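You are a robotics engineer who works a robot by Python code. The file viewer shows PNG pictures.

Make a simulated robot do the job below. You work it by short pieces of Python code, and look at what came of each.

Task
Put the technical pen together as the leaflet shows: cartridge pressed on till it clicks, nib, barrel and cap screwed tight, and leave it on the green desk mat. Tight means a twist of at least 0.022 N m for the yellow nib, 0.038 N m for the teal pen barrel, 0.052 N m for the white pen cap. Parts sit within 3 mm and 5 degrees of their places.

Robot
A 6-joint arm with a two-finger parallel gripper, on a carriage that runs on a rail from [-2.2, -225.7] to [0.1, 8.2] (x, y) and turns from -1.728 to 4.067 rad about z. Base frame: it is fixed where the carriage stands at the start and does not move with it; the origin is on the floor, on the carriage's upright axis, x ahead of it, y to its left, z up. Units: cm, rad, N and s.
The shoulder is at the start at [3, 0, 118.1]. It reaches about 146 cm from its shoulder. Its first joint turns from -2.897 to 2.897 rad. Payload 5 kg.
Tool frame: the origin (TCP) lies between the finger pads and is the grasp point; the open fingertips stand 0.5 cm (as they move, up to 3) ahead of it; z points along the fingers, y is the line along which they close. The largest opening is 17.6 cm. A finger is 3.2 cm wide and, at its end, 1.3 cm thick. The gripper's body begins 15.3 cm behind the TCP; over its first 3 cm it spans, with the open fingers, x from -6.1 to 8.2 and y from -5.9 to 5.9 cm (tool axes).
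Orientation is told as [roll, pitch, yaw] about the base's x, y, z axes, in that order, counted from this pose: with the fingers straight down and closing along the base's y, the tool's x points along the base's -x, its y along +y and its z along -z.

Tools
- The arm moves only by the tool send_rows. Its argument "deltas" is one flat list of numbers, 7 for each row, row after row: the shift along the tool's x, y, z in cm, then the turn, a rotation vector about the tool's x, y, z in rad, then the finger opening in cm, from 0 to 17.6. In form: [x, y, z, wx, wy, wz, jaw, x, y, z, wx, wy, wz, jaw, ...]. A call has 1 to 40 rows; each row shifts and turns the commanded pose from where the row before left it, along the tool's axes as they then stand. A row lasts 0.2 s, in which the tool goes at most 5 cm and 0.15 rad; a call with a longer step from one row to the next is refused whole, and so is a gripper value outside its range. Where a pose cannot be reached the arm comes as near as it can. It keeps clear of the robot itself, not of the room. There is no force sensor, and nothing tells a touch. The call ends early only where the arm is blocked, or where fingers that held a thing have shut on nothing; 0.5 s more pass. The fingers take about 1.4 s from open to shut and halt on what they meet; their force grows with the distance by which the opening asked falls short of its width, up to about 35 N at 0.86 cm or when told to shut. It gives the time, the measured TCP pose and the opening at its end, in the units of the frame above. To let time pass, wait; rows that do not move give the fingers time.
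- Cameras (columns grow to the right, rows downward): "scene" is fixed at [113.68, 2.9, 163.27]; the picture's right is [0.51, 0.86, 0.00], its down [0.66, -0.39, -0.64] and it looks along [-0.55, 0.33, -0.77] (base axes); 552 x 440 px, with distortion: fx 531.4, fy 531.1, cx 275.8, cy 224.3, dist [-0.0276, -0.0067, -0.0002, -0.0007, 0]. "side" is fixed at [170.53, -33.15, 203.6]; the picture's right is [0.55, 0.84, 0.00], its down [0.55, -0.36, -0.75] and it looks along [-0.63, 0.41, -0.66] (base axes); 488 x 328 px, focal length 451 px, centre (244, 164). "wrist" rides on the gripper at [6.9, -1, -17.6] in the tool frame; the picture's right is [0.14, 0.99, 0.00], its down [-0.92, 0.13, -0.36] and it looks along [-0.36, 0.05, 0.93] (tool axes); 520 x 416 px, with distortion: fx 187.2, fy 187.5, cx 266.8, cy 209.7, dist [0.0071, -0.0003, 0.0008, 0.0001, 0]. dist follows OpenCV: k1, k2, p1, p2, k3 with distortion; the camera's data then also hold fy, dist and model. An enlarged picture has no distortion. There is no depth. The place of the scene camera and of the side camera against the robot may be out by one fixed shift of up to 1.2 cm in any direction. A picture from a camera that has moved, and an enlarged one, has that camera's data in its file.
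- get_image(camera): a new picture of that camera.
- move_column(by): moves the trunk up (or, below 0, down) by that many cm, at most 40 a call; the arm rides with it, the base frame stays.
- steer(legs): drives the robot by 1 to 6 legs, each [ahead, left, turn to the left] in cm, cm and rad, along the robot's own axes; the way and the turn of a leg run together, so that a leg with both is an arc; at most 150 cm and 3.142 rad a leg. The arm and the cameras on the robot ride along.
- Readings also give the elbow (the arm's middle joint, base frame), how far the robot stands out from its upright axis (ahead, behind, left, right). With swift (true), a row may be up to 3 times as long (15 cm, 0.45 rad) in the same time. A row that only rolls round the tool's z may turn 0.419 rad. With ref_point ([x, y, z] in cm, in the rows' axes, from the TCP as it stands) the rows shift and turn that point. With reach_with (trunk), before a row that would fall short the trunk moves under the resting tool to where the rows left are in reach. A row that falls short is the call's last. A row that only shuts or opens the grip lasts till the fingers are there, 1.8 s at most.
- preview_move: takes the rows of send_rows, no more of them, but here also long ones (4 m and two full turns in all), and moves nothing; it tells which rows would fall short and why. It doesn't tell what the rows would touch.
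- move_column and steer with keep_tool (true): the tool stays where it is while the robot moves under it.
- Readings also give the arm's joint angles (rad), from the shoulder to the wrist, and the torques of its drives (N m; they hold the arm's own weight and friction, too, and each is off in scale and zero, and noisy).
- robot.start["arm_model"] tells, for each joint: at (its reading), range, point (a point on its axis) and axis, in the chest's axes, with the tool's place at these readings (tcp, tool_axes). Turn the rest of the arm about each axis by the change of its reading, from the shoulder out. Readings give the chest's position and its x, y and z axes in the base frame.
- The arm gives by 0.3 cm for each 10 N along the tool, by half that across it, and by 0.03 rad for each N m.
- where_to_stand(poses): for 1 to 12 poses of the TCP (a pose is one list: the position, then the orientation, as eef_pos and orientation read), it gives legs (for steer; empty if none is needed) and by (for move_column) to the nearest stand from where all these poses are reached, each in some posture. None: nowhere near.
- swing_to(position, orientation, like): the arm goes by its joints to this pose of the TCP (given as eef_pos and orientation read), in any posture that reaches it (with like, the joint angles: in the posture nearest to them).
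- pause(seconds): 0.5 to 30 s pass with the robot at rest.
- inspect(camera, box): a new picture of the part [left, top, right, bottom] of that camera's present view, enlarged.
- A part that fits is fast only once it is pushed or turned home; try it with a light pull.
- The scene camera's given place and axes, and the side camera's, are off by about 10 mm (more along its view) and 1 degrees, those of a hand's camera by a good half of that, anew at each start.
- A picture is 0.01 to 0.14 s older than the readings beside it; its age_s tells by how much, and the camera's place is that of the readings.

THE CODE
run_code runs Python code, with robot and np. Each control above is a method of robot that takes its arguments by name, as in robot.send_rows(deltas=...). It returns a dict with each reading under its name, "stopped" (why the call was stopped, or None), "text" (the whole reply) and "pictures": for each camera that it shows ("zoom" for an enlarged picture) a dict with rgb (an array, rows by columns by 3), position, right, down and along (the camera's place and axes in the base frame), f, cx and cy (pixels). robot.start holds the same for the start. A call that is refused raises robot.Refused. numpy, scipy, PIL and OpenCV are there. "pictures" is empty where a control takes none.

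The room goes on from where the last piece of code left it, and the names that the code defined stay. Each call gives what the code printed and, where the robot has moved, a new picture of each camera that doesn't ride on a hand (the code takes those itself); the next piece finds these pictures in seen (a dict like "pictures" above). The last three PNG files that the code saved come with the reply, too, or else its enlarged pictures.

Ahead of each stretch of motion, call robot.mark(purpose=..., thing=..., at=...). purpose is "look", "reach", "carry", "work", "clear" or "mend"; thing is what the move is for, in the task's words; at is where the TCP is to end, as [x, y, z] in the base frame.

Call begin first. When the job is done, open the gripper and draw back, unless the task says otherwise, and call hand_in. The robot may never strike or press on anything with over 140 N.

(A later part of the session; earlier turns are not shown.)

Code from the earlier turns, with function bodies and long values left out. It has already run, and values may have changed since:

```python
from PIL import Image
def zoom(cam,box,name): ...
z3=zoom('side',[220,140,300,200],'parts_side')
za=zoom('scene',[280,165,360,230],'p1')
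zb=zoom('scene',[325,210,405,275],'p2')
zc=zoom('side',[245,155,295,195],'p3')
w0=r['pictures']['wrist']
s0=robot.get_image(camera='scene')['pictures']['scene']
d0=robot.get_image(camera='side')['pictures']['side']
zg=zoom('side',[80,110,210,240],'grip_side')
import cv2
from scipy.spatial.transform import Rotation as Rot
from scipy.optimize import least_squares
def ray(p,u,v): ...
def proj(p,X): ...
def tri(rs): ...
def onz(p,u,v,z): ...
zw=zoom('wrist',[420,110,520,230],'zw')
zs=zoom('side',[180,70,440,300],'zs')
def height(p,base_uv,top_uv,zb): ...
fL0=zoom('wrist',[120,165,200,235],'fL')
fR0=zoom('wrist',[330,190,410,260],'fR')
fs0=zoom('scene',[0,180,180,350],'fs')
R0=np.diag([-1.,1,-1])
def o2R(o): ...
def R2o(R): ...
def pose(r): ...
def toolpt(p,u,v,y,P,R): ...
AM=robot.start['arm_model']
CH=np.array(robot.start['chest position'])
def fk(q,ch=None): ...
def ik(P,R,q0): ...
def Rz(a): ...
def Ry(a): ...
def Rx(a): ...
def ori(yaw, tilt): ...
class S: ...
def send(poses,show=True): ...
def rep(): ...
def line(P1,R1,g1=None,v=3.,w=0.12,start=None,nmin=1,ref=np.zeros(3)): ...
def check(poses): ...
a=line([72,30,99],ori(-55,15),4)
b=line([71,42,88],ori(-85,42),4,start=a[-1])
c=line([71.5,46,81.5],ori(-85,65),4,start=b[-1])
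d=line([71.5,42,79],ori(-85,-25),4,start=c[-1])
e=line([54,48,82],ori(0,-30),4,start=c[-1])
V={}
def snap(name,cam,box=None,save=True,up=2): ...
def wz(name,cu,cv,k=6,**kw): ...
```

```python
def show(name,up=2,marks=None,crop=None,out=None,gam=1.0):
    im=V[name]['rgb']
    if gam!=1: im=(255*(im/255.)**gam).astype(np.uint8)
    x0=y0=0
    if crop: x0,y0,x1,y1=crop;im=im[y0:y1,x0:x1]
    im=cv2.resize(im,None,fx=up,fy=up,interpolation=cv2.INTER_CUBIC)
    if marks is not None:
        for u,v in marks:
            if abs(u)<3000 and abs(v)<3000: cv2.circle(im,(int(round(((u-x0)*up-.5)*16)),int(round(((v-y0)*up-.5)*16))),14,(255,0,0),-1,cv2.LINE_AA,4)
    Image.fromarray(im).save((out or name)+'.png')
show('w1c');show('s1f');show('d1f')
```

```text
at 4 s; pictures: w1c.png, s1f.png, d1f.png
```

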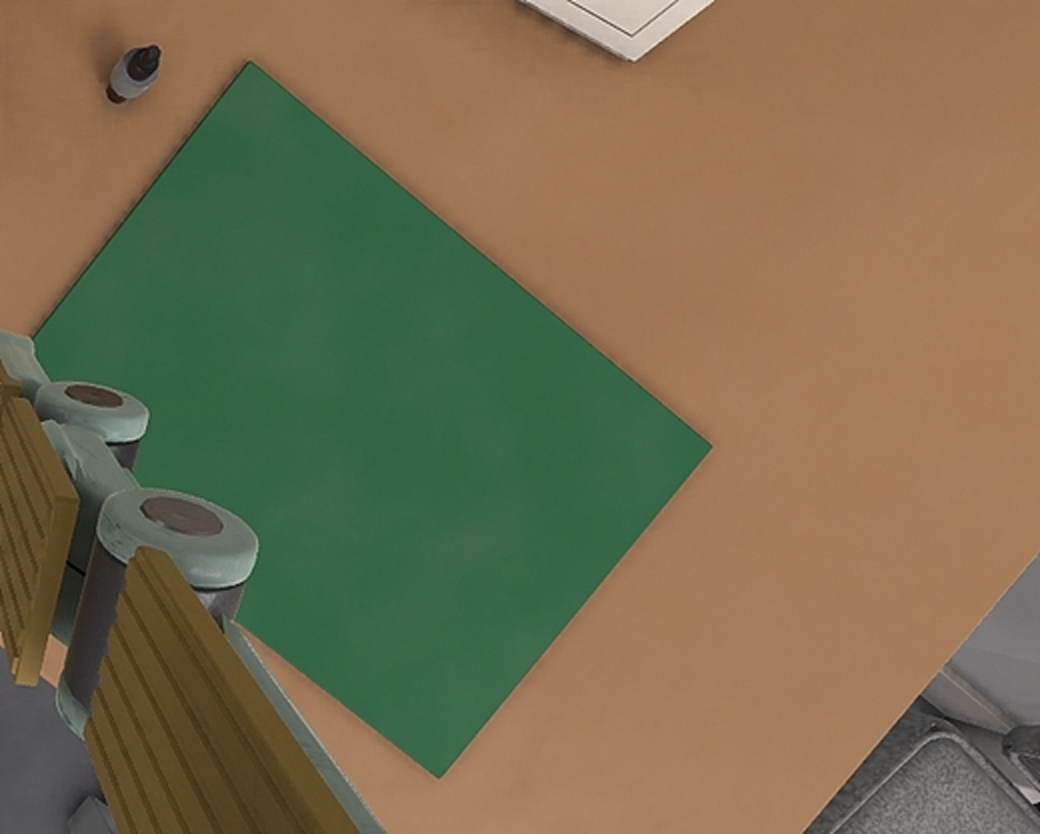

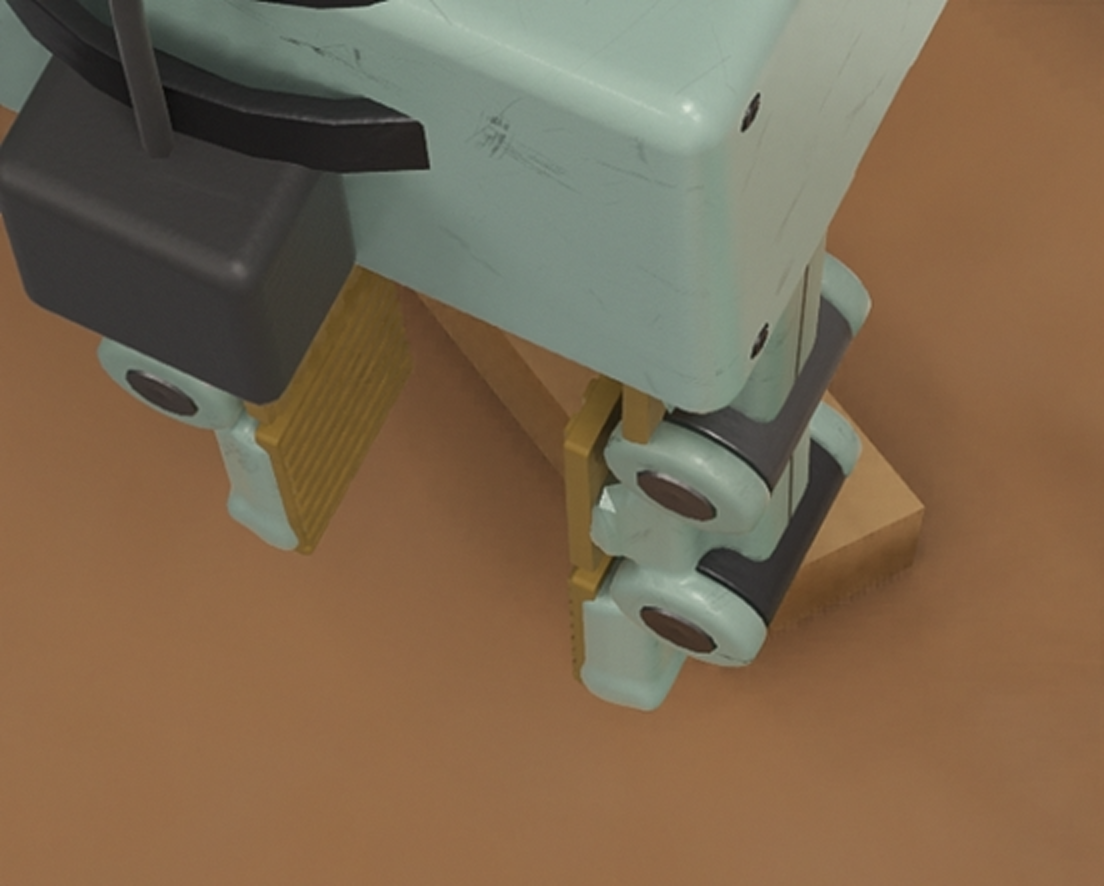

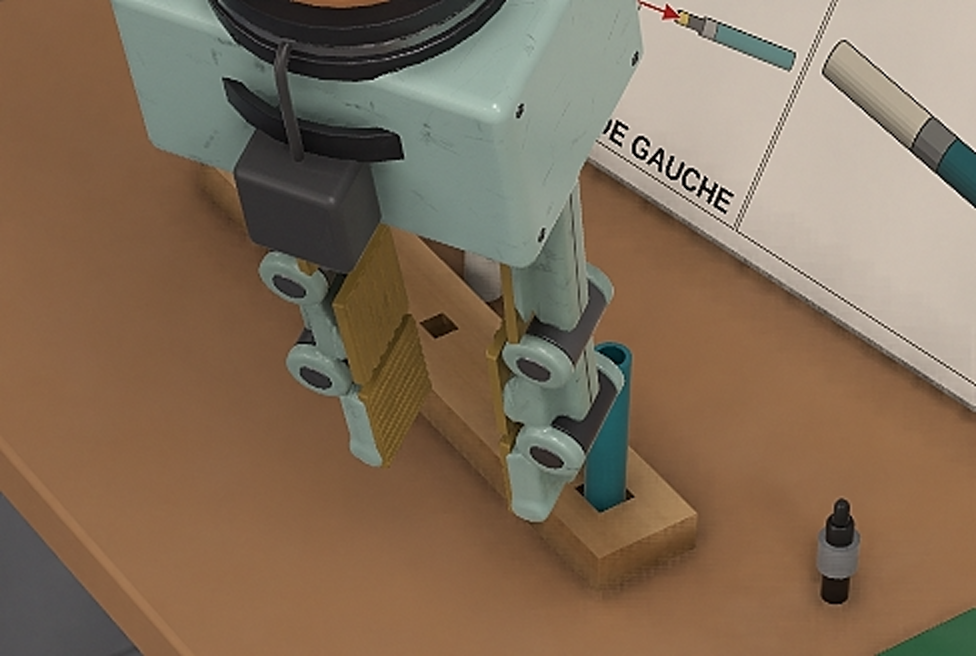

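```python
show('za');show('zb');show('z3')
```

```text
at 4 s; pictures: za.png, zb.png, z3.png
```

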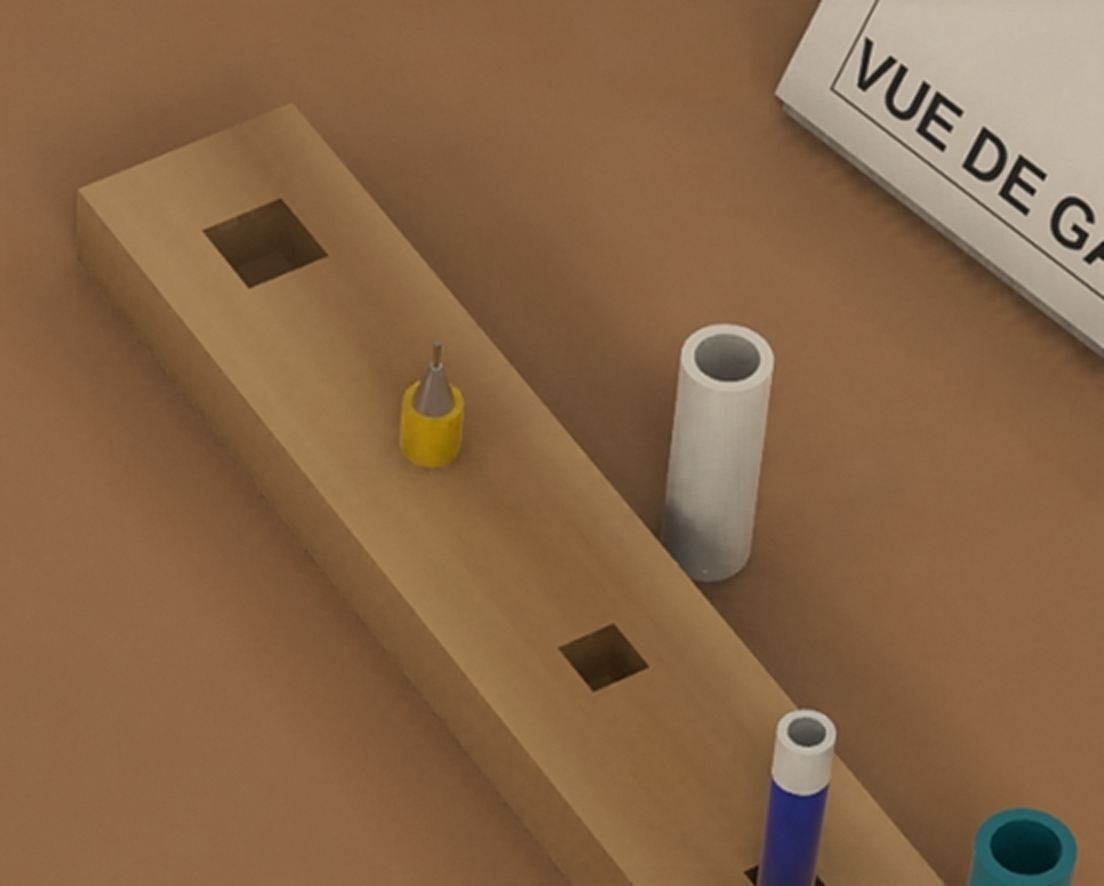

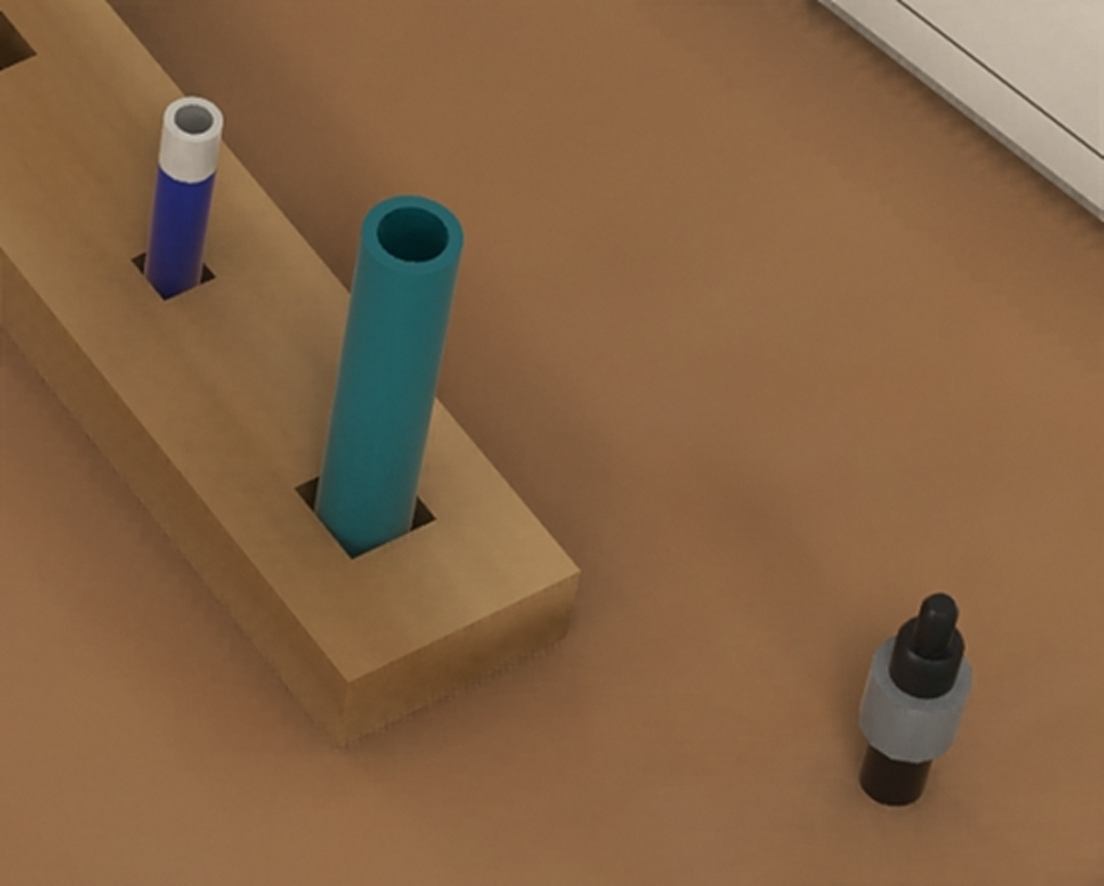

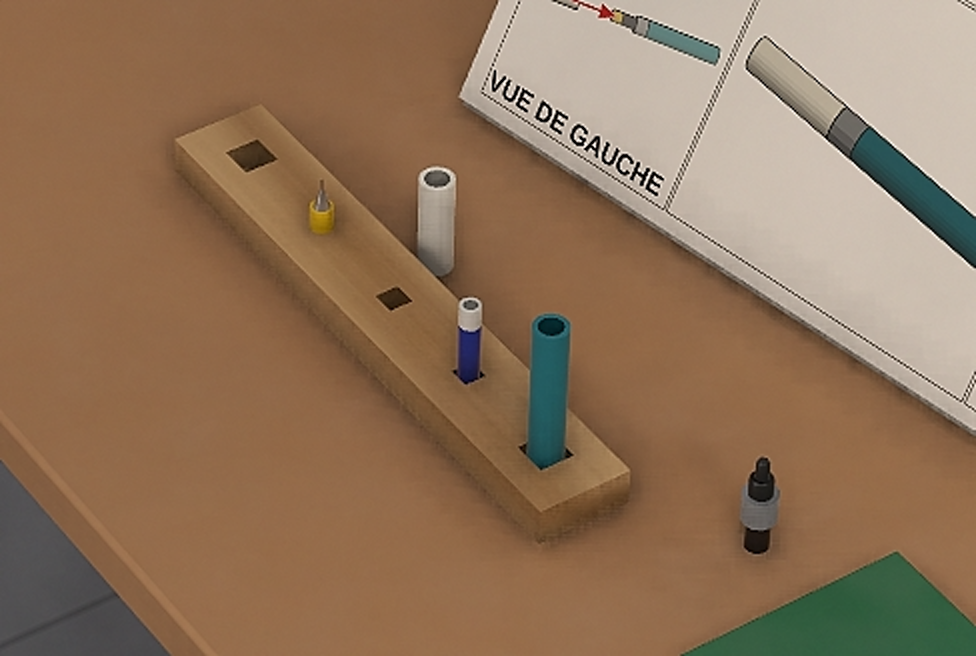

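```python
show('zw');snap('smat','scene',[335,260,515,430]);snap('dmat','side',[250,180,350,255])
```

```text
at 4 s; pictures: zw.png, smat.png, dmat.png
```

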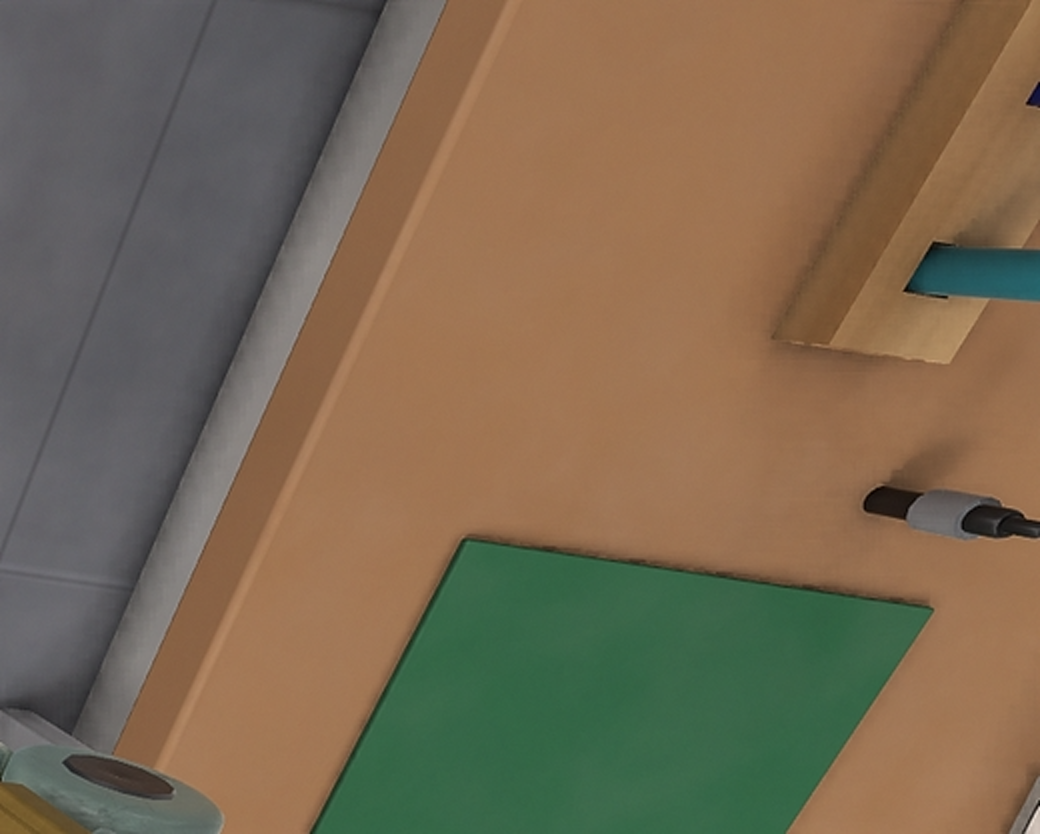

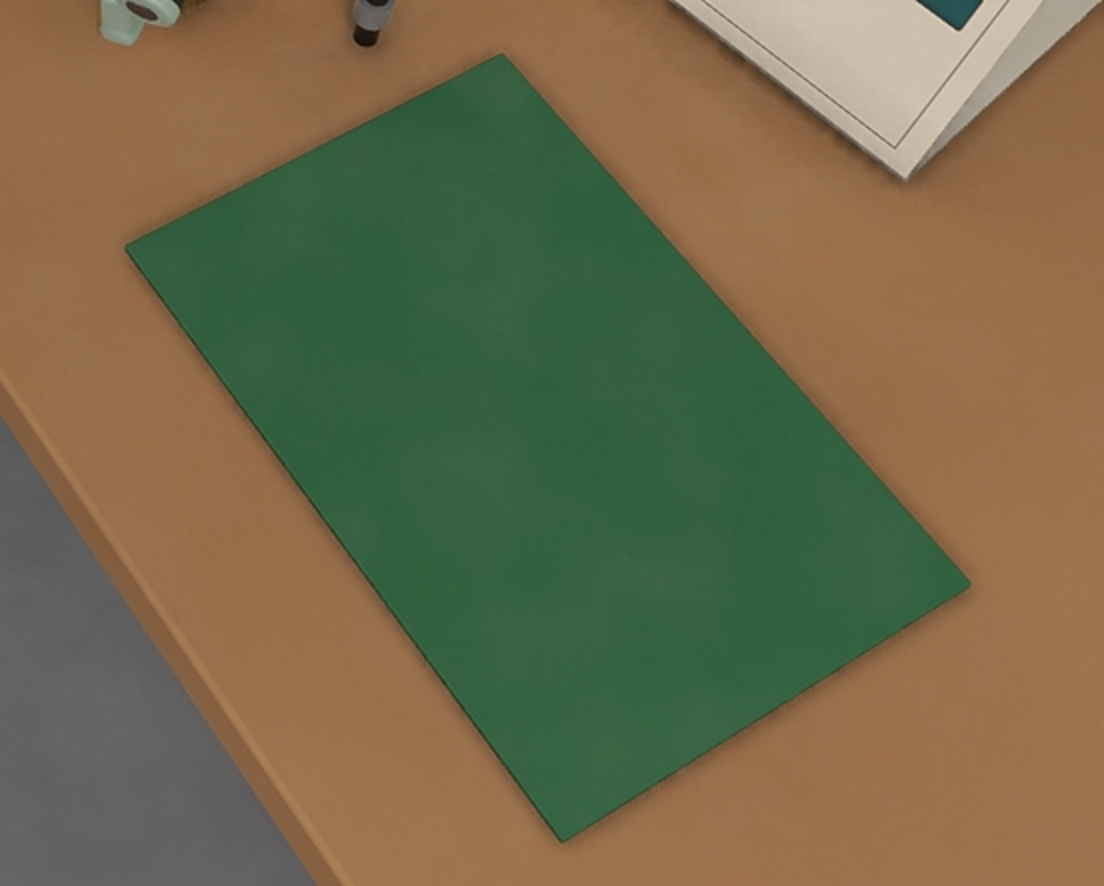

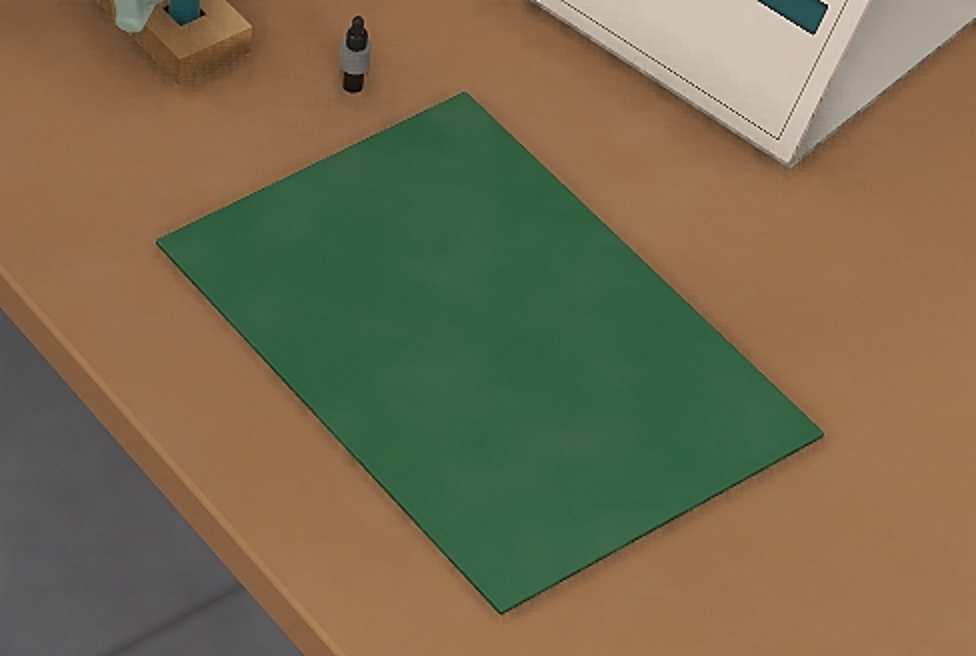

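```python
OBS=[]
def add(view,up=2,sig=1.0,**pts):
    global OBS
    OBS=[o for o in OBS if not(o[0]==view and o[1] in pts)]
    for k,(u,v) in pts.items(): OBS.append((view,k,u/up,v/up,sig))
# corners: a=(-x,-y) b=(-x,+y) c=(+x,+y) d=(+x,-y)
add('w1a',ra=(32,262),rb=(205,22),h1a=(192,271),h1b=(256,184),h1c=(343,255),h1d=(280,342),h3a=(801,740),h3b=(845,683),h3c=(902,730),h3d=(859,787),nibtip=(505,385),captop=(831,284))
add('w1b',rc=(517,492),rd=(389,658),h4a=(111,329),h4c=(178,322),h4d=(149,359),h5a=(298,500),h5c=(405,488),h5d=(358,548),carttop=(130.5,236),bartop=(372,356),mb=(997,497),griptop=(816,481))
add('w1b',sig=2,rdb=(384,677))
add('w1c',mb=(251,61),mc=(712,446),md=(440,778),leafR=(632,36))
add('za',ra=(79,190),rb=(292,103),h1a=(203,231),h1b=(282,198),h1c=(328,255),h1d=(248,288),h3a=(558,649),h3b=(614,623),h3c=(649,666),h3d=(594,691),nibtip=(437.5,344),captop=(727,357),carttop=(806,731),bartop=(1025,848))
add('zb',rc=(580,571),rd=(348,682),h4a=(131,260),h4c=(216,277),h4d=(164,300),h5a=(295,488),h5c=(436,518),h5d=(353,558),carttop=(193.5,119),bartop=(412.5,234),griptop=(940,605))
add('zb',sig=2,rdb=(342,748))
add('z3',ra=(175,140),rb=(260,104),rc=(630,471),rd=(540,512),h1a=(227,153),h1b=(257,139),h1c=(278,158),h1d=(247,172),h3a=(376,295),h3b=(397,286),h3c=(412,300),h3d=(391,309),nibtip=(322,181),captop=(437,177.5),carttop=(470,304),bartop=(551.5,325),mb=(897,551),griptop=(763.5,462),leafL=(482,92))
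add('za',leafL=(832,89))
add('zw',ma=(468,540),mb=(934,609),rd=(830,345),rc=(949,363),h5d=(904,291),h5a=(934,241))
add('zw',sig=2,rdb=(774,338))
add('smat',ma=(125,246),mb=(503,53),mc=(971,582),md=(563,839),leafR=(895,148))
add('dmat',ma=(156,240),mb=(465,92),mc=(823,433),md=(502,610),leafR=(779,139))
# finger points: f<kind><x sign><y sign>; kind t=tip corner, k=distal knuckle, j=proximal knuckle
add('fL0',up=1,sig=2,ftpm=(368,79),ftmm=(375,266));add('fR0',up=1,sig=2,ftpp=(168,70),ftmp=(117,238))
add('fL0',up=1,fkpm=(64,130));add('fR0',up=1,fkpp=(447,188))
add('w1f',sig=2,ftpm=(307,80),ftpp=(737,140),ftmp=(682,450))
add('fs0',up=1,fkmp=(406,356),fjmp=(386.5,295))
add('s1f',fkmp=(677,630),fjmp=(676,496),fkmm=(162,393));add('s1f',sig=2,ftmm=(312,556))
add('d1f',fkmp=(546,457),fjmp=(533,369),fkmm=(315,377),fjmm=(289,286));add('d1f',sig=2,ftmm=(390,467))
add('zg',up=1,fkmp=(334,199.5),fjmp=(331.5,168),fkmm=(166,273.5),fjmm=(155,242))
def Cm(p): return np.stack([p['right'],p['down'],p['along']],1)
def orth(M):
    u,_,vt=np.linalg.svd(M);return u@vt
for n in('w0','w1'):
    p=V[n];print(p['R'].T@(p['position']-p['P']),(p['R'].T@Cm(p)).round(4).tolist())
    print(p['Rc'].T@(p['position']-p['Pc']),(p['Rc'].T@Cm(p)).round(4).tolist())
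```

```text
[  6.803  -0.925 -17.748] [[0.137, -0.9235, -0.3583], [0.9905, 0.1281, 0.0485], [0.0012, -0.3615, 0.9323]]
[  6.82  -0.95 -17.74] [[0.138, -0.923, -0.3592], [0.9904, 0.1287, 0.0498], [0.0003, -0.3626, 0.9319]]
[  6.891  -0.776 -17.625] [[0.1388, -0.9236, -0.3575], [0.9904, 0.1288, 0.0515], [-0.0015, -0.3612, 0.9325]]
[  7.022  -0.755 -17.623] [[0.1361, -0.922, -0.3624], [0.9907, 0.1282, 0.0457], [0.0043, -0.3653, 0.9309]]
at 4 s; pictures: none, as the robot has not moved
```

```python
c0=np.array([6.9,-0.962,-17.6])
_a=0.1386;_b=np.arcsin(0.3622)
C0=np.array([[np.sin(_a),np.cos(_a),0],[-np.cos(_a)*np.cos(_b),np.sin(_a)*np.cos(_b),-np.sin(_b)],[-np.cos(_a)*np.sin(_b),np.sin(_a)*np.sin(_b),np.cos(_b)]]).T
def rv(v): return cv2.Rodrigues(np.array(v,float))[0]
def stop_pose(k):
    for p in V.values():
        if p['stop']==k and p['cam']=='wrist':
            R=orth(Cm(p))@C0.T;return p['position']-R@c0,R
    for p in V.values():
        if p['stop']==k: return p['P'],p['R']
PAR={};PRI={}
def par(n,v,s):
    if n not in PAR: PAR[n]=np.atleast_1d(np.array(v,float))
    PRI[n]=(np.atleast_1d(np.array(v,float)),np.ones(len(PAR[n]))*np.array(s))
par('scene',[0]*6,[1,1,1,.017,.017,.017]);par('side',[0]*6,[1,1,1,.017,.017,.017]);par('wrist',[0]*6,[.5,.5,.5,.01,.01,.01])
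par('fsc',[0,0,0],0.003)
par('rack',[54,48.5,78,-0.025,26,4.1,5.2,1.7],[5,5,5,.1,2,1,1,1]);par('holes',[1.5,0.6,1.03,.93,1.5],.3)
par('mat',[87,48,76.5,-0.025,24.5,17.5],[5,5,5,.1,3,3])
par('knuck',[2,1.4,4.3,2,1.4,8.3],1)
SP=[0.05]*3+[0.001]*3
def gkey(g): return 'zt%.0f'%(g if g>2.9 else 2 if g>1.9 else 1)
SG=dict(a=(-1,-1),b=(-1,1),c=(1,1),d=(1,-1))
def rackpt(x,y,z=0,Q=None):
    r=(Q or PAR)['rack'];c,s=np.cos(r[3]),np.sin(r[3]);return np.array([r[0]+c*x-s*y,r[1]+s*x+c*y,r[2]+z])
def hole(i): return rackpt((i-3)*PAR['rack'][6],0)
_sp={}
def tcp(k,Q=None):
    Q=Q or PAR
    if k not in _sp or Q is PAR: _sp[k]=stop_pose(k)
    P,R=_sp[k];e=Q.get('stop%d'%k,np.zeros(6));return P+e[:3],rv(e[3:])@R
def point(n,p,Q=None):
    Q=Q or PAR;r=Q['rack']
    if n in Q: return Q[n]
    if n[0]=='r': s=SG[n[1]];return rackpt(s[0]*r[4]/2,s[1]*r[5]/2,-r[7] if len(n)==3 else 0,Q)
    if n[0]=='h': i=int(n[1]);s=SG[n[2]];w=Q['holes'][i-1]/2;return rackpt((i-3)*r[6]+s[0]*w,s[1]*w,0,Q)
    if n[0]=='m': m=Q['mat'];s=SG[n[1]];c,sn=np.cos(m[3]),np.sin(m[3]);x,y=s[0]*m[4]/2,s[1]*m[5]/2;return np.array([m[0]+c*x-sn*y,m[1]+sn*x+c*y,m[2]])
    if n[0]=='f':
        sx=1 if n[2]=='p' else -1;sy=1 if n[3]=='p' else -1;g=p['g'];zt=Q[gkey(g)][0];k=Q['knuck']
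        a={'t':(1.6,0,0),'k':k[:3],'j':k[3:]}[n[1]]
        P,R=tcp(p['stop'],Q);return P+R@np.array([sx*a[0],sy*(g/2+a[1]),zt-a[2]])
def campose(p,Q=None):
    Q=Q or PAR;e=Q[p['cam']];f=p['f']*(1+Q['fsc'][['scene','side','wrist'].index(p['cam'])])
    if p['cam']=='wrist':
        P,R=tcp(p['stop'],Q);return P+R@(c0+e[:3]),R@rv(e[3:])@C0,f
    if 'Co' not in p: p['Co']=orth(Cm(p))
    return p['position']+e[:3],rv(e[3:])@p['Co'],f
def cproj(view,X,Q=None):
    p=V[view];o,C,f=campose(p,Q);c=(np.atleast_2d(X)-o)@C
    return np.stack([f*c[:,0]/c[:,2]+p['cx'],f*c[:,1]/c[:,2]+p['cy']],1)
def cray(view,u,v,up=2):
    p=V[view];o,C,f=campose(p);d=C@np.array([(u/up-p['cx'])/f,(v/up-p['cy'])/f,1]);return o,d/np.linalg.norm(d)
def conz(view,u,v,z,up=2):
    o,d=cray(view,u,v,up);return o+d*(z-o[2])/d[2]
def isstruct(n): return (n[0]=='r' and len(n)<=3) or (n[0]=='h' and n[1].isdigit()) or (n[0]=='m' and len(n)==2) or (n[0]=='f' and len(n)==4)
def BA(verbose=True,thr=1.5):
    _sp.clear()
    for v,n,u,w,s in OBS:
        p=V[v]
        if not isstruct(n): par(n,[60,50,80],100)
        if n[0]=='f' and isstruct(n): par(gkey(p['g']),*((0.5,.1) if p['g']>17 else (2.9,.5)))
        if p['cam']=='wrist' or n[0]=='f': par('stop%d'%p['stop'],[0]*6,SP)
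    names=list(PAR);sz=np.cumsum([0]+[len(PAR[n]) for n in names])
    un=lambda x:{n:x[sz[i]:sz[i+1]] for i,n in enumerate(names)}
    m=np.concatenate([PRI[n][0] for n in names]);sg=np.concatenate([PRI[n][1] for n in names])
    by={}
    for o in OBS: by.setdefault(o[0],[]).append(o)
    def f(x):
        Q=un(x);out=[]
        for v,os_ in by.items():
            uv=cproj(v,np.array([point(o[1],V[v],Q) for o in os_]),Q)
            out.append(((uv-np.array([o[2:4] for o in os_]))/(0.5*np.array([[o[4]] for o in os_]))).ravel())
        return np.concatenate(out+[(x-m)/sg])
    s=least_squares(f,np.concatenate([PAR[n] for n in names]),x_scale=np.minimum(sg,1),loss='soft_l1',f_scale=2,max_nfev=30)
    PAR.update(un(s.x));sd=un(np.sqrt(np.diag(np.linalg.inv(s.jac.T@s.jac))))
    if verbose:
        for n in names: print(n,PAR[n].round(4).tolist(),'+-',sd[n])
    ol=[o for os_ in by.values() for o in os_];res=s.fun[:2*len(ol)].reshape(-1,2)
    print('rms',np.sqrt((res**2).mean()))
    for o,e in zip(ol,res):
        if np.linalg.norm(e)*.5>thr: print('  out',o[:2],e*.5*o[4])
BA()
```

```text
scene [-1.1876, 0.099, -0.2998, -0.0094, -0.0002, 0.0159] +- [0.241 0.211 0.279 0.003 0.002 0.002]
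side [0.1039, 0.1931, -0.0705, -0.0018, 0.0019, -0.0032] +- [0.464 0.375 0.47  0.002 0.002 0.002]
wrist [-0.4992, 0.2508, 0.55, 0.0115, -0.0013, 0.0044] +- [0.063 0.064 0.128 0.002 0.003 0.002]
fsc [0.0005, -0.0001, 0.0011] +- [0.003 0.003 0.003]
rack [54.1864, 46.9301, 78.8409, -0.0077, 25.3153, 4.0317, 5.066, 1.5589] +- [0.101 0.092 0.167 0.002 0.09  0.017 0.018 0.075]
holes [1.4815, 0.6, 1.0103, 0.9119, 1.4631] +- [0.009 0.3   0.009 0.011 0.012]
mat [86.5108, 46.8324, 77.2085, -0.0081, 24.209, 17.1059] +- [0.075 0.101 0.183 0.002 0.079 0.056]
knuck [1.6107, 1.7749, 4.1609, 0.9118, 2.9836, 8.7704] +- [0.034 0.04  0.085 0.216 0.327 0.234]
stop1 [0.0195, 0.0296, -0.0052, 0.0001, -0.0001, -0.0001] +- [0.048 0.05  0.047 0.001 0.001 0.001]
nibtip [53.5362, 49.2359, 83.143] +- [7.899 2.904 4.554]
captop [53.5384, 49.2397, 83.1434] +- [1.056 0.795 1.12 ]
carttop [59.3831, 48.6388, 80.8996] +- [2.293 1.984 2.745]
bartop [62.6267, 50.2258, 79.4571] +- [3.287 4.875 7.549]
griptop [65.5773, 50.8759, 77.765] +- [12.374  8.962  9.793]
leafR [62.8429, 50.4281, 78.7625] +- [67.639 44.992 64.747]
leafL [56.8272, 48.9524, 81.6624] +- [36.349 25.455  9.094]
stop0 [-0.002, -0.0176, -0.0097, -0.0003, -0.0, 0.0] +- [0.047 0.048 0.047 0.001 0.001 0.001]
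zt18 [0.5363] +- [0.098]
zt4 [3.3797] +- [0.125]
rms 96.81582280671006
  out ('w1a', 'nibtip') [172.983 -16.961]
  out ('w1a', 'captop') [10.147 33.46 ]
  out ('w1b', 'carttop') [ 35.026 -18.701]
  out ('w1b', 'bartop') [  9.903 -37.449]
  out ('w1b', 'griptop') [-146.759  -45.472]
  out ('w1c', 'mc') [2.232 0.643]
  out ('w1c', 'md') [1.662 1.43 ]
  out ('w1c', 'leafR') [-349.464  -41.137]
  out ('za', 'nibtip') [145.073  19.828]
  out ('za', 'captop') [ 0.471 13.321]
  out ('za', 'carttop') [47.855 11.135]
  out ('za', 'bartop') [40.741 36.392]
  out ('za', 'leafL') [ -2.686 254.787]
  out ('zb', 'carttop') [47.486 10.471]
  out ('zb', 'bartop') [40.239 36.619]
  out ('zb', 'griptop') [-153.73   -54.006]
  out ('z3', 'nibtip') [56.736  0.207]
  out ('z3', 'captop') [-0.706  1.951]
  out ('z3', 'carttop') [19.865  6.403]
  out ('z3', 'bartop') [21.008 26.613]
  out ('z3', 'griptop') [-55.517  -6.081]
  out ('z3', 'leafL') [-1.969 84.519]
  out ('zw', 'ma') [ 9.968 -0.874]
  out ('zw', 'mb') [15.295  0.043]
  out ('zw', 'rd') [14.795 -1.391]
  out ('zw', 'rc') [17.044 -0.736]
  out ('zw', 'h5d') [15.822 -1.648]
  out ('zw', 'h5a') [16.198 -2.137]
  out ('zw', 'rdb') [13.689 -0.665]
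  out ('smat', 'leafR') [-337.594 -138.302]
  out ('dmat', 'leafR') [-275.342  -87.19 ]
  out ('fL0', 'fkpm') [ 4.279 -1.331]
  out ('fR0', 'ftpp') [21.353  4.643]
  out ('fR0', 'ftmp') [15.958  7.809]
  out ('fR0', 'fkpp') [14.811  7.28 ]
  out ('w1f', 'ftpm') [ 7.561 -3.162]
  out ('w1f', 'ftpp') [ 7.644 -4.042]
  out ('w1f', 'ftmp') [ 6.797 -0.59 ]
  out ('fs0', 'fkmp') [ 1.23  -1.428]
  out ('fs0', 'fjmp') [ 20.812 -17.105]
  out ('s1f', 'fkmp') [ 2.425 -0.914]
  out ('s1f', 'fjmp') [52.043  0.176]
  out ('s1f', 'fkmm') [7.787 2.916]
  out ('s1f', 'ftmm') [4.623 0.918]
  out ('d1f', 'fkmp') [ 1.072 -1.057]
  out ('d1f', 'fjmp') [22.937 -0.768]
  out ('d1f', 'fkmm') [3.826 0.678]
  out ('d1f', 'fjmm') [-7.086 -9.832]
  out ('zg', 'fjmp') [ 6.507 -3.771]
  out ('zg', 'fkmm') [ 3.268 -2.762]
  out ('zg', 'fjmm') [-6.32   1.168]
at 4 s; pictures: none, as the robot has not moved
```

```python
OBS=[o for o in OBS if not o[1].startswith('fj')]
import inspect as _i
_ls=least_squares
def least_squares(f,x0,**k):
    if 'loss' in k:
        k2={a:b for a,b in k.items() if a not in('loss','f_scale')};x0=_ls(f,x0,**k2).x;k['max_nfev']=8
    return _ls(f,x0,**k)
import time;t=time.time();BA();print(time.time()-t)
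```

```text
scene [-1.76, -0.2073, -0.632, -0.0036, -0.0034, 0.0121] +- [0.153 0.127 0.22  0.002 0.001 0.001]
side [-1.3455, 0.1025, -0.4978, 0.0014, -0.0021, -0.0067] +- [0.348 0.232 0.35  0.001 0.001 0.001]
wrist [-0.3091, 0.2164, 0.2104, 0.0033, -0.0071, 0.006] +- [0.035 0.028 0.105 0.001 0.002 0.001]
fsc [0.0004, 0.0004, -0.001] +- [0.002 0.003 0.002]
rack [54.5442, 46.9311, 79.311, -0.0098, 25.0532, 4.0029, 5.0133, 1.5727] +- [0.067 0.076 0.129 0.001 0.063 0.014 0.013 0.045]
holes [1.4657, 0.6, 1.001, 0.9017, 1.459] +- [0.009 0.3   0.008 0.011 0.01 ]
mat [86.6464, 46.6241, 77.9636, -0.0094, 23.9645, 16.9849] +- [0.056 0.079 0.137 0.001 0.055 0.04 ]
knuck [1.6978, 1.8192, 4.3563, 2.0, 1.4, 8.3] +- [0.015 0.013 0.03  1.    1.    1.   ]
stop1 [0.0105, 0.024, -0.008, -0.0011, 0.0011, -0.0004] +- [0.043 0.047 0.045 0.001 0.001 0.001]
nibtip [49.4875, 46.9982, 81.5562] +- [0.093 0.083 0.152]
captop [52.4275, 50.3072, 82.229] +- [0.091 0.093 0.158]
carttop [59.5824, 46.8412, 82.7997] +- [0.063 0.076 0.133]
bartop [64.5734, 46.8021, 85.4764] +- [0.054 0.073 0.126]
griptop [71.4507, 51.3412, 81.8783] +- [0.053 0.083 0.133]
leafR [85.4486, 64.3004, 78.852] +- [0.066 0.115 0.147]
leafL [45.7952, 57.1274, 78.8597] +- [0.269 0.228 0.338]
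stop0 [-0.0044, -0.0234, 0.0105, 0.0009, 0.0, 0.0006] +- [0.043 0.047 0.045 0.001 0.001 0.001]
zt18 [0.4935] +- [0.093]
zt4 [3.0201] +- [0.106]
rms 0.6275543096806979
1.162069320678711
at 4 s; pictures: none, as the robot has not moved
```

```python
T=77.75;ZT=3.0
G=np.array([71.45,51.34,T])
Rg=ori(-85,65);h=Rg[:,2].copy();h[2]=0;h/=np.linalg.norm(h)
Pg=G+0.65*h+[0,0,3.3]-Rg@np.array([1.6,0,ZT])
print(Pg)
pre=Pg-4*Rg[:,2]
a=line(pre,Rg,3.0,v=2,w=.1);check(a)
robot.mark(purpose='reach',thing='grip section',at=Pg.tolist())
send(a)
snap('w2','wrist')
def wat(name,X,k=6,**kw):
    snap('_w','wrist',save=False);_sp.clear();u,v=cproj('_w',X)[0];del V['_w'];return wz(name,u,v,k,**kw)
wat('w2g',G+[0,0,2]);wat('w2r',hole(4)+[0,0,1],2.5)
```

```text
[71.689 48.605 80.868]
n 10 qmin [-0.332  0.783 -0.     1.799  0.629  0.709  0.193] qmax [-0.206  1.124  0.     1.847  1.607  1.121  0.904] end [-0.206  1.124 -0.     1.843  1.607  1.121  0.193]
t 6.0 pos [71.98 45.04 82.71] err [-0.025  0.046  0.152] roterr [ 0.002 -0.002 -0.001] grip 2.98 
 q [-0.204, 1.122, 0.0, 1.843, 1.604, 1.121, 0.194] tau [1.82, -66.29, -0.62, -6.61, 0.24, 2.71, 0.11] chest [0.01, -0.06, 118.16]
at 6 s; pictures: scene, side, w2.png, w2g.png, w2r.png
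```

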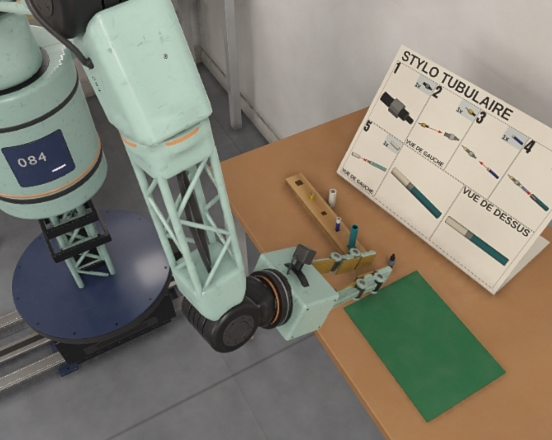

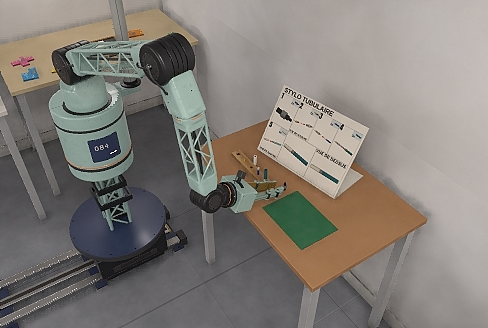

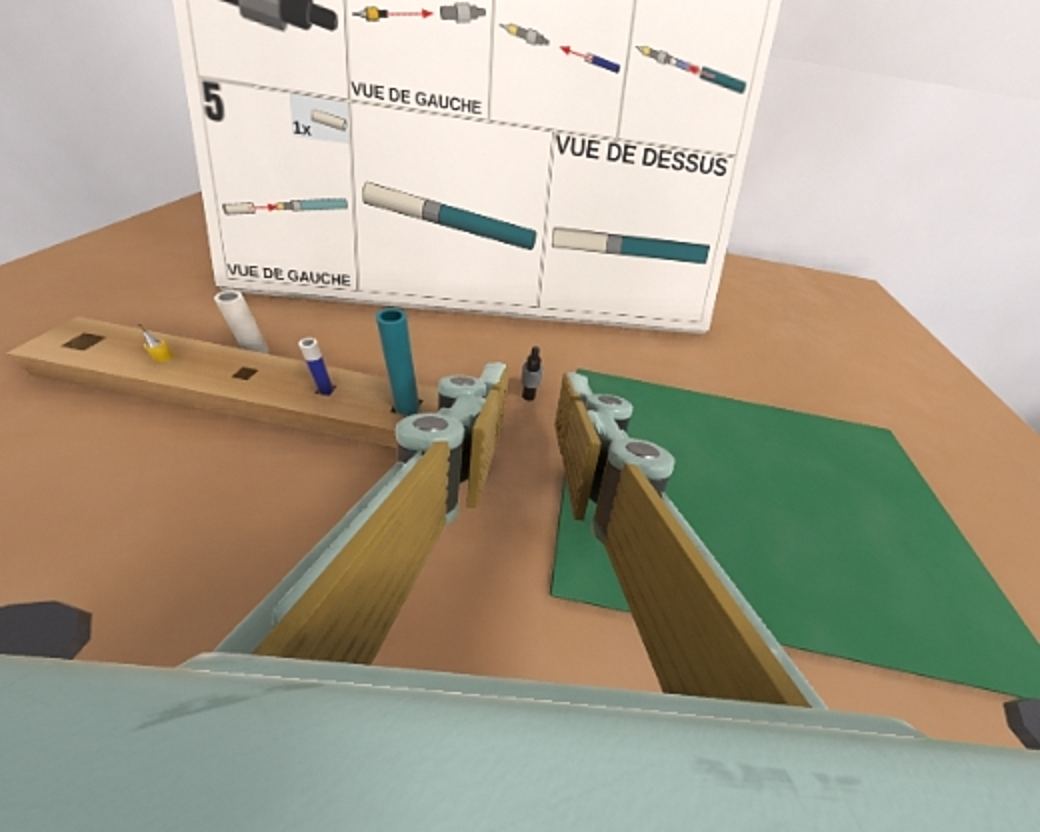

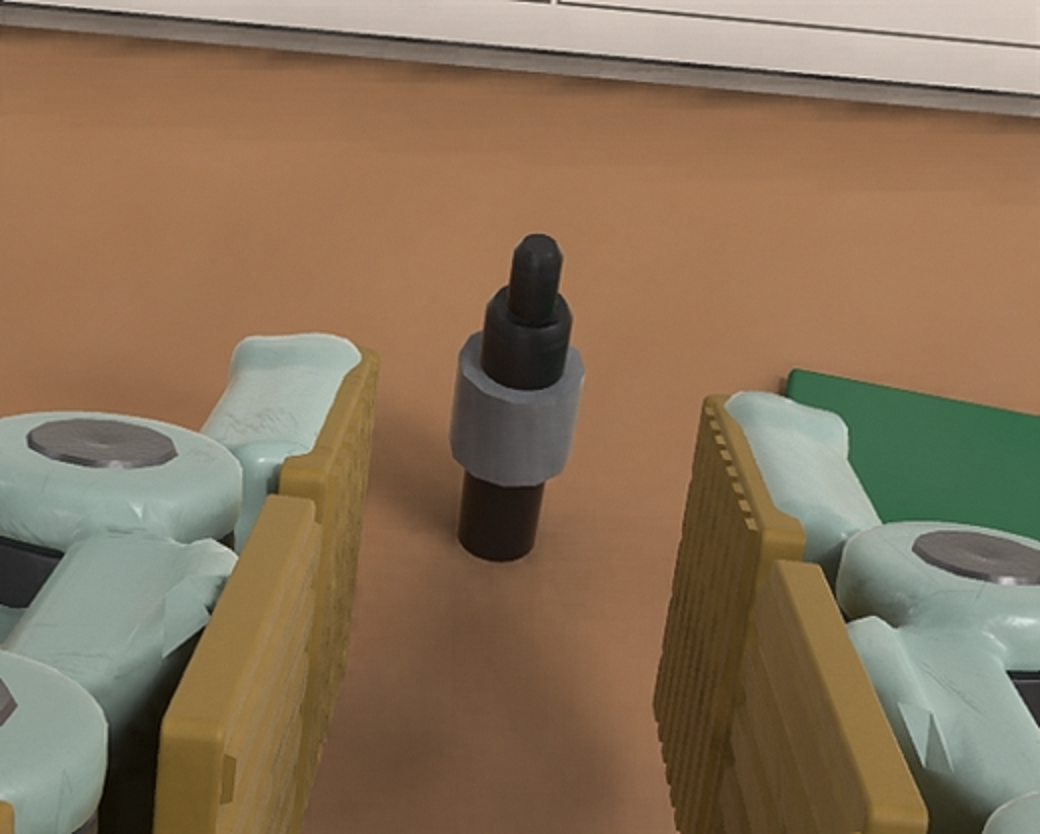

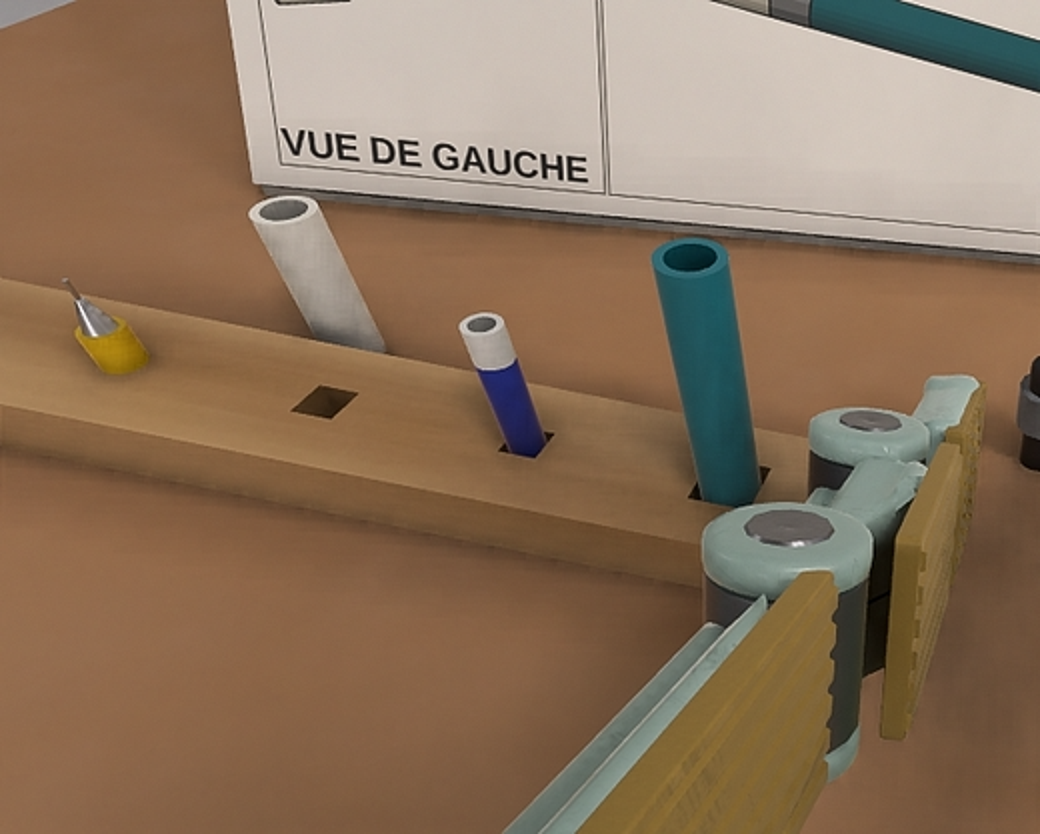

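```python
def fat(name,cam,X,k=6,**kw):
    W,H=(552,440) if cam=='scene' else (488,328)
    V['_f']=dict(s0 if cam=='scene' else d0,cam=cam,stop=-1);u,v=cproj('_f',X)[0];del V['_f']
    w,h=W/k,H/k;u=min(max(u,w/2),W-w/2);v=min(max(v,h/2),H-h/2)
    return snap(name,cam,[u-w/2,v-h/2,u+w/2,v+h/2],**kw)
fat('s2','scene',S.P+[0,2,0]);fat('d2','side',S.P+[0,2,0]);wz('w2m',385,250,2)
```

```text
at 6 s; pictures: s2.png, d2.png, w2m.png
```

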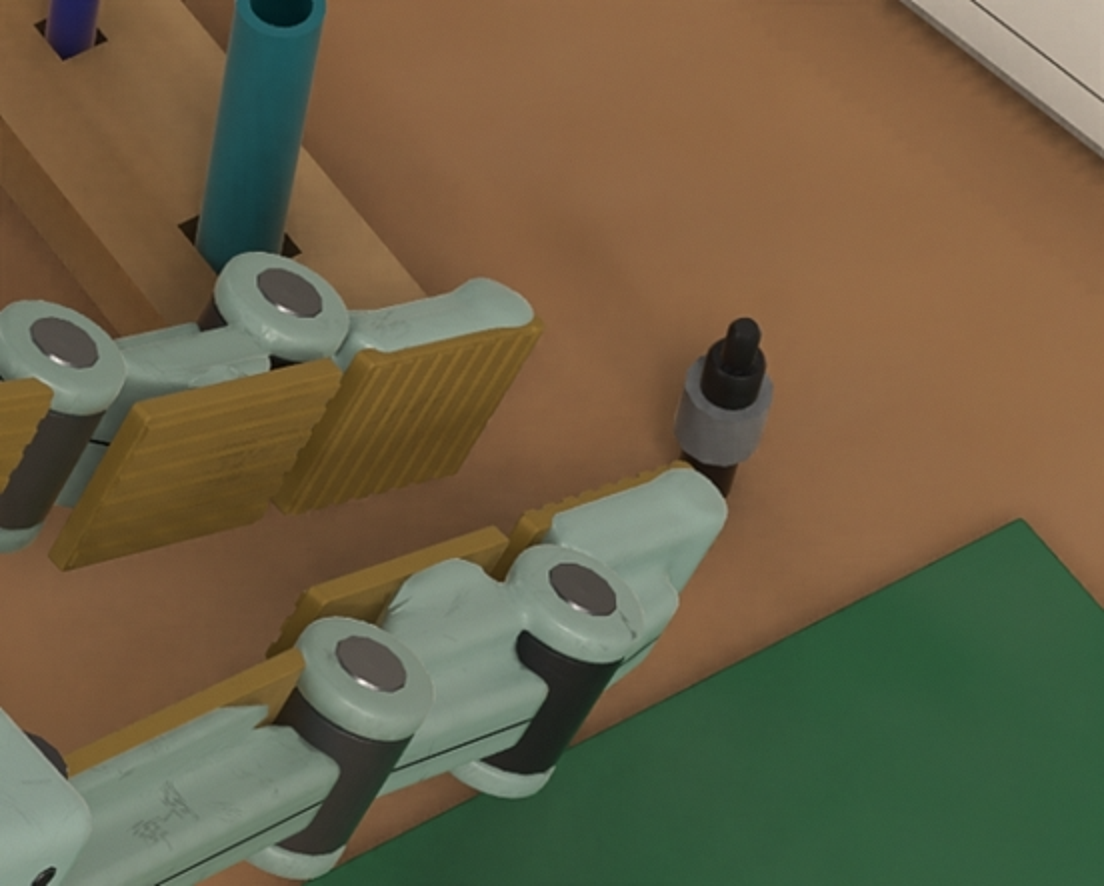

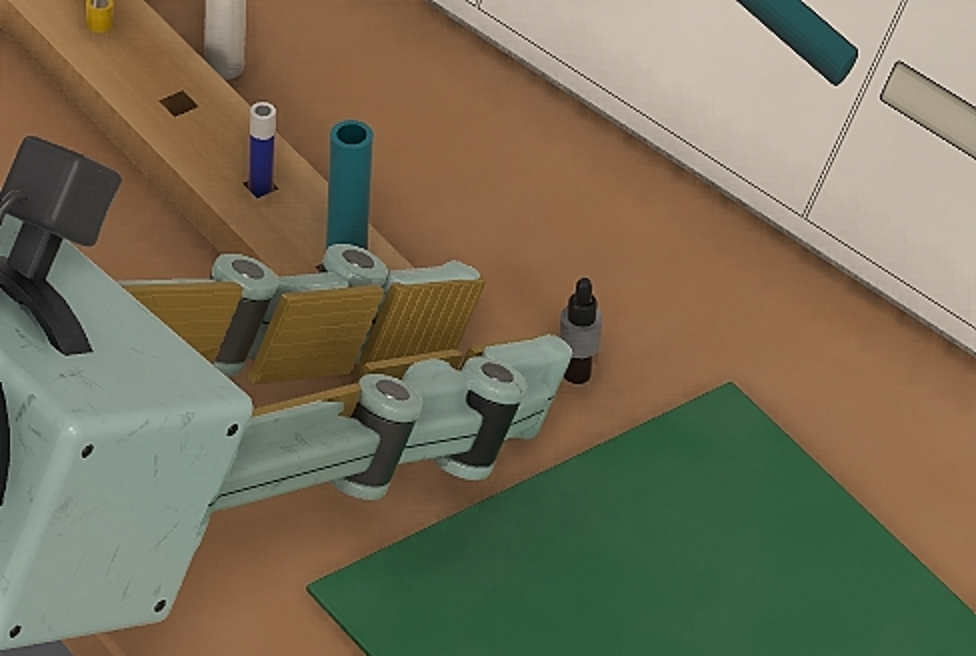

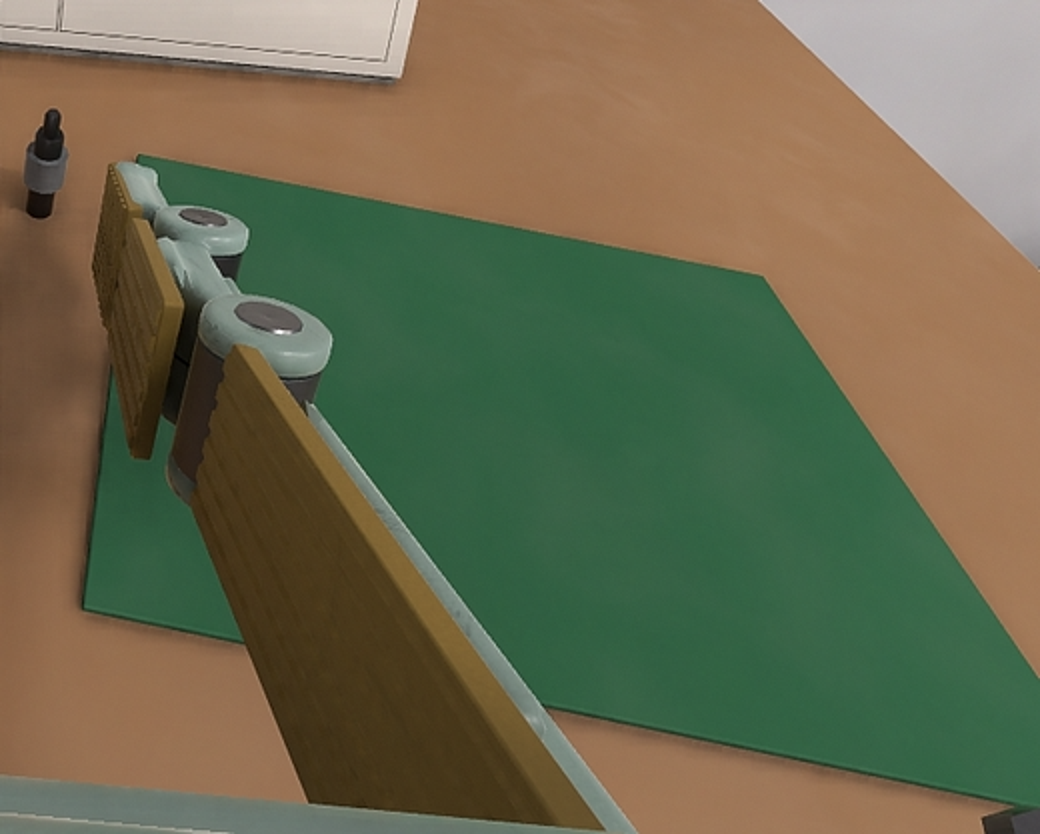

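```python
wz('w2l',50,175,4.5);wz('w2p',316,122,6);snap('nibdraw','scene',[448,100,484,128],up=1)
```

```text
at 6 s; pictures: w2l.png, w2p.png, nibdraw.png
```

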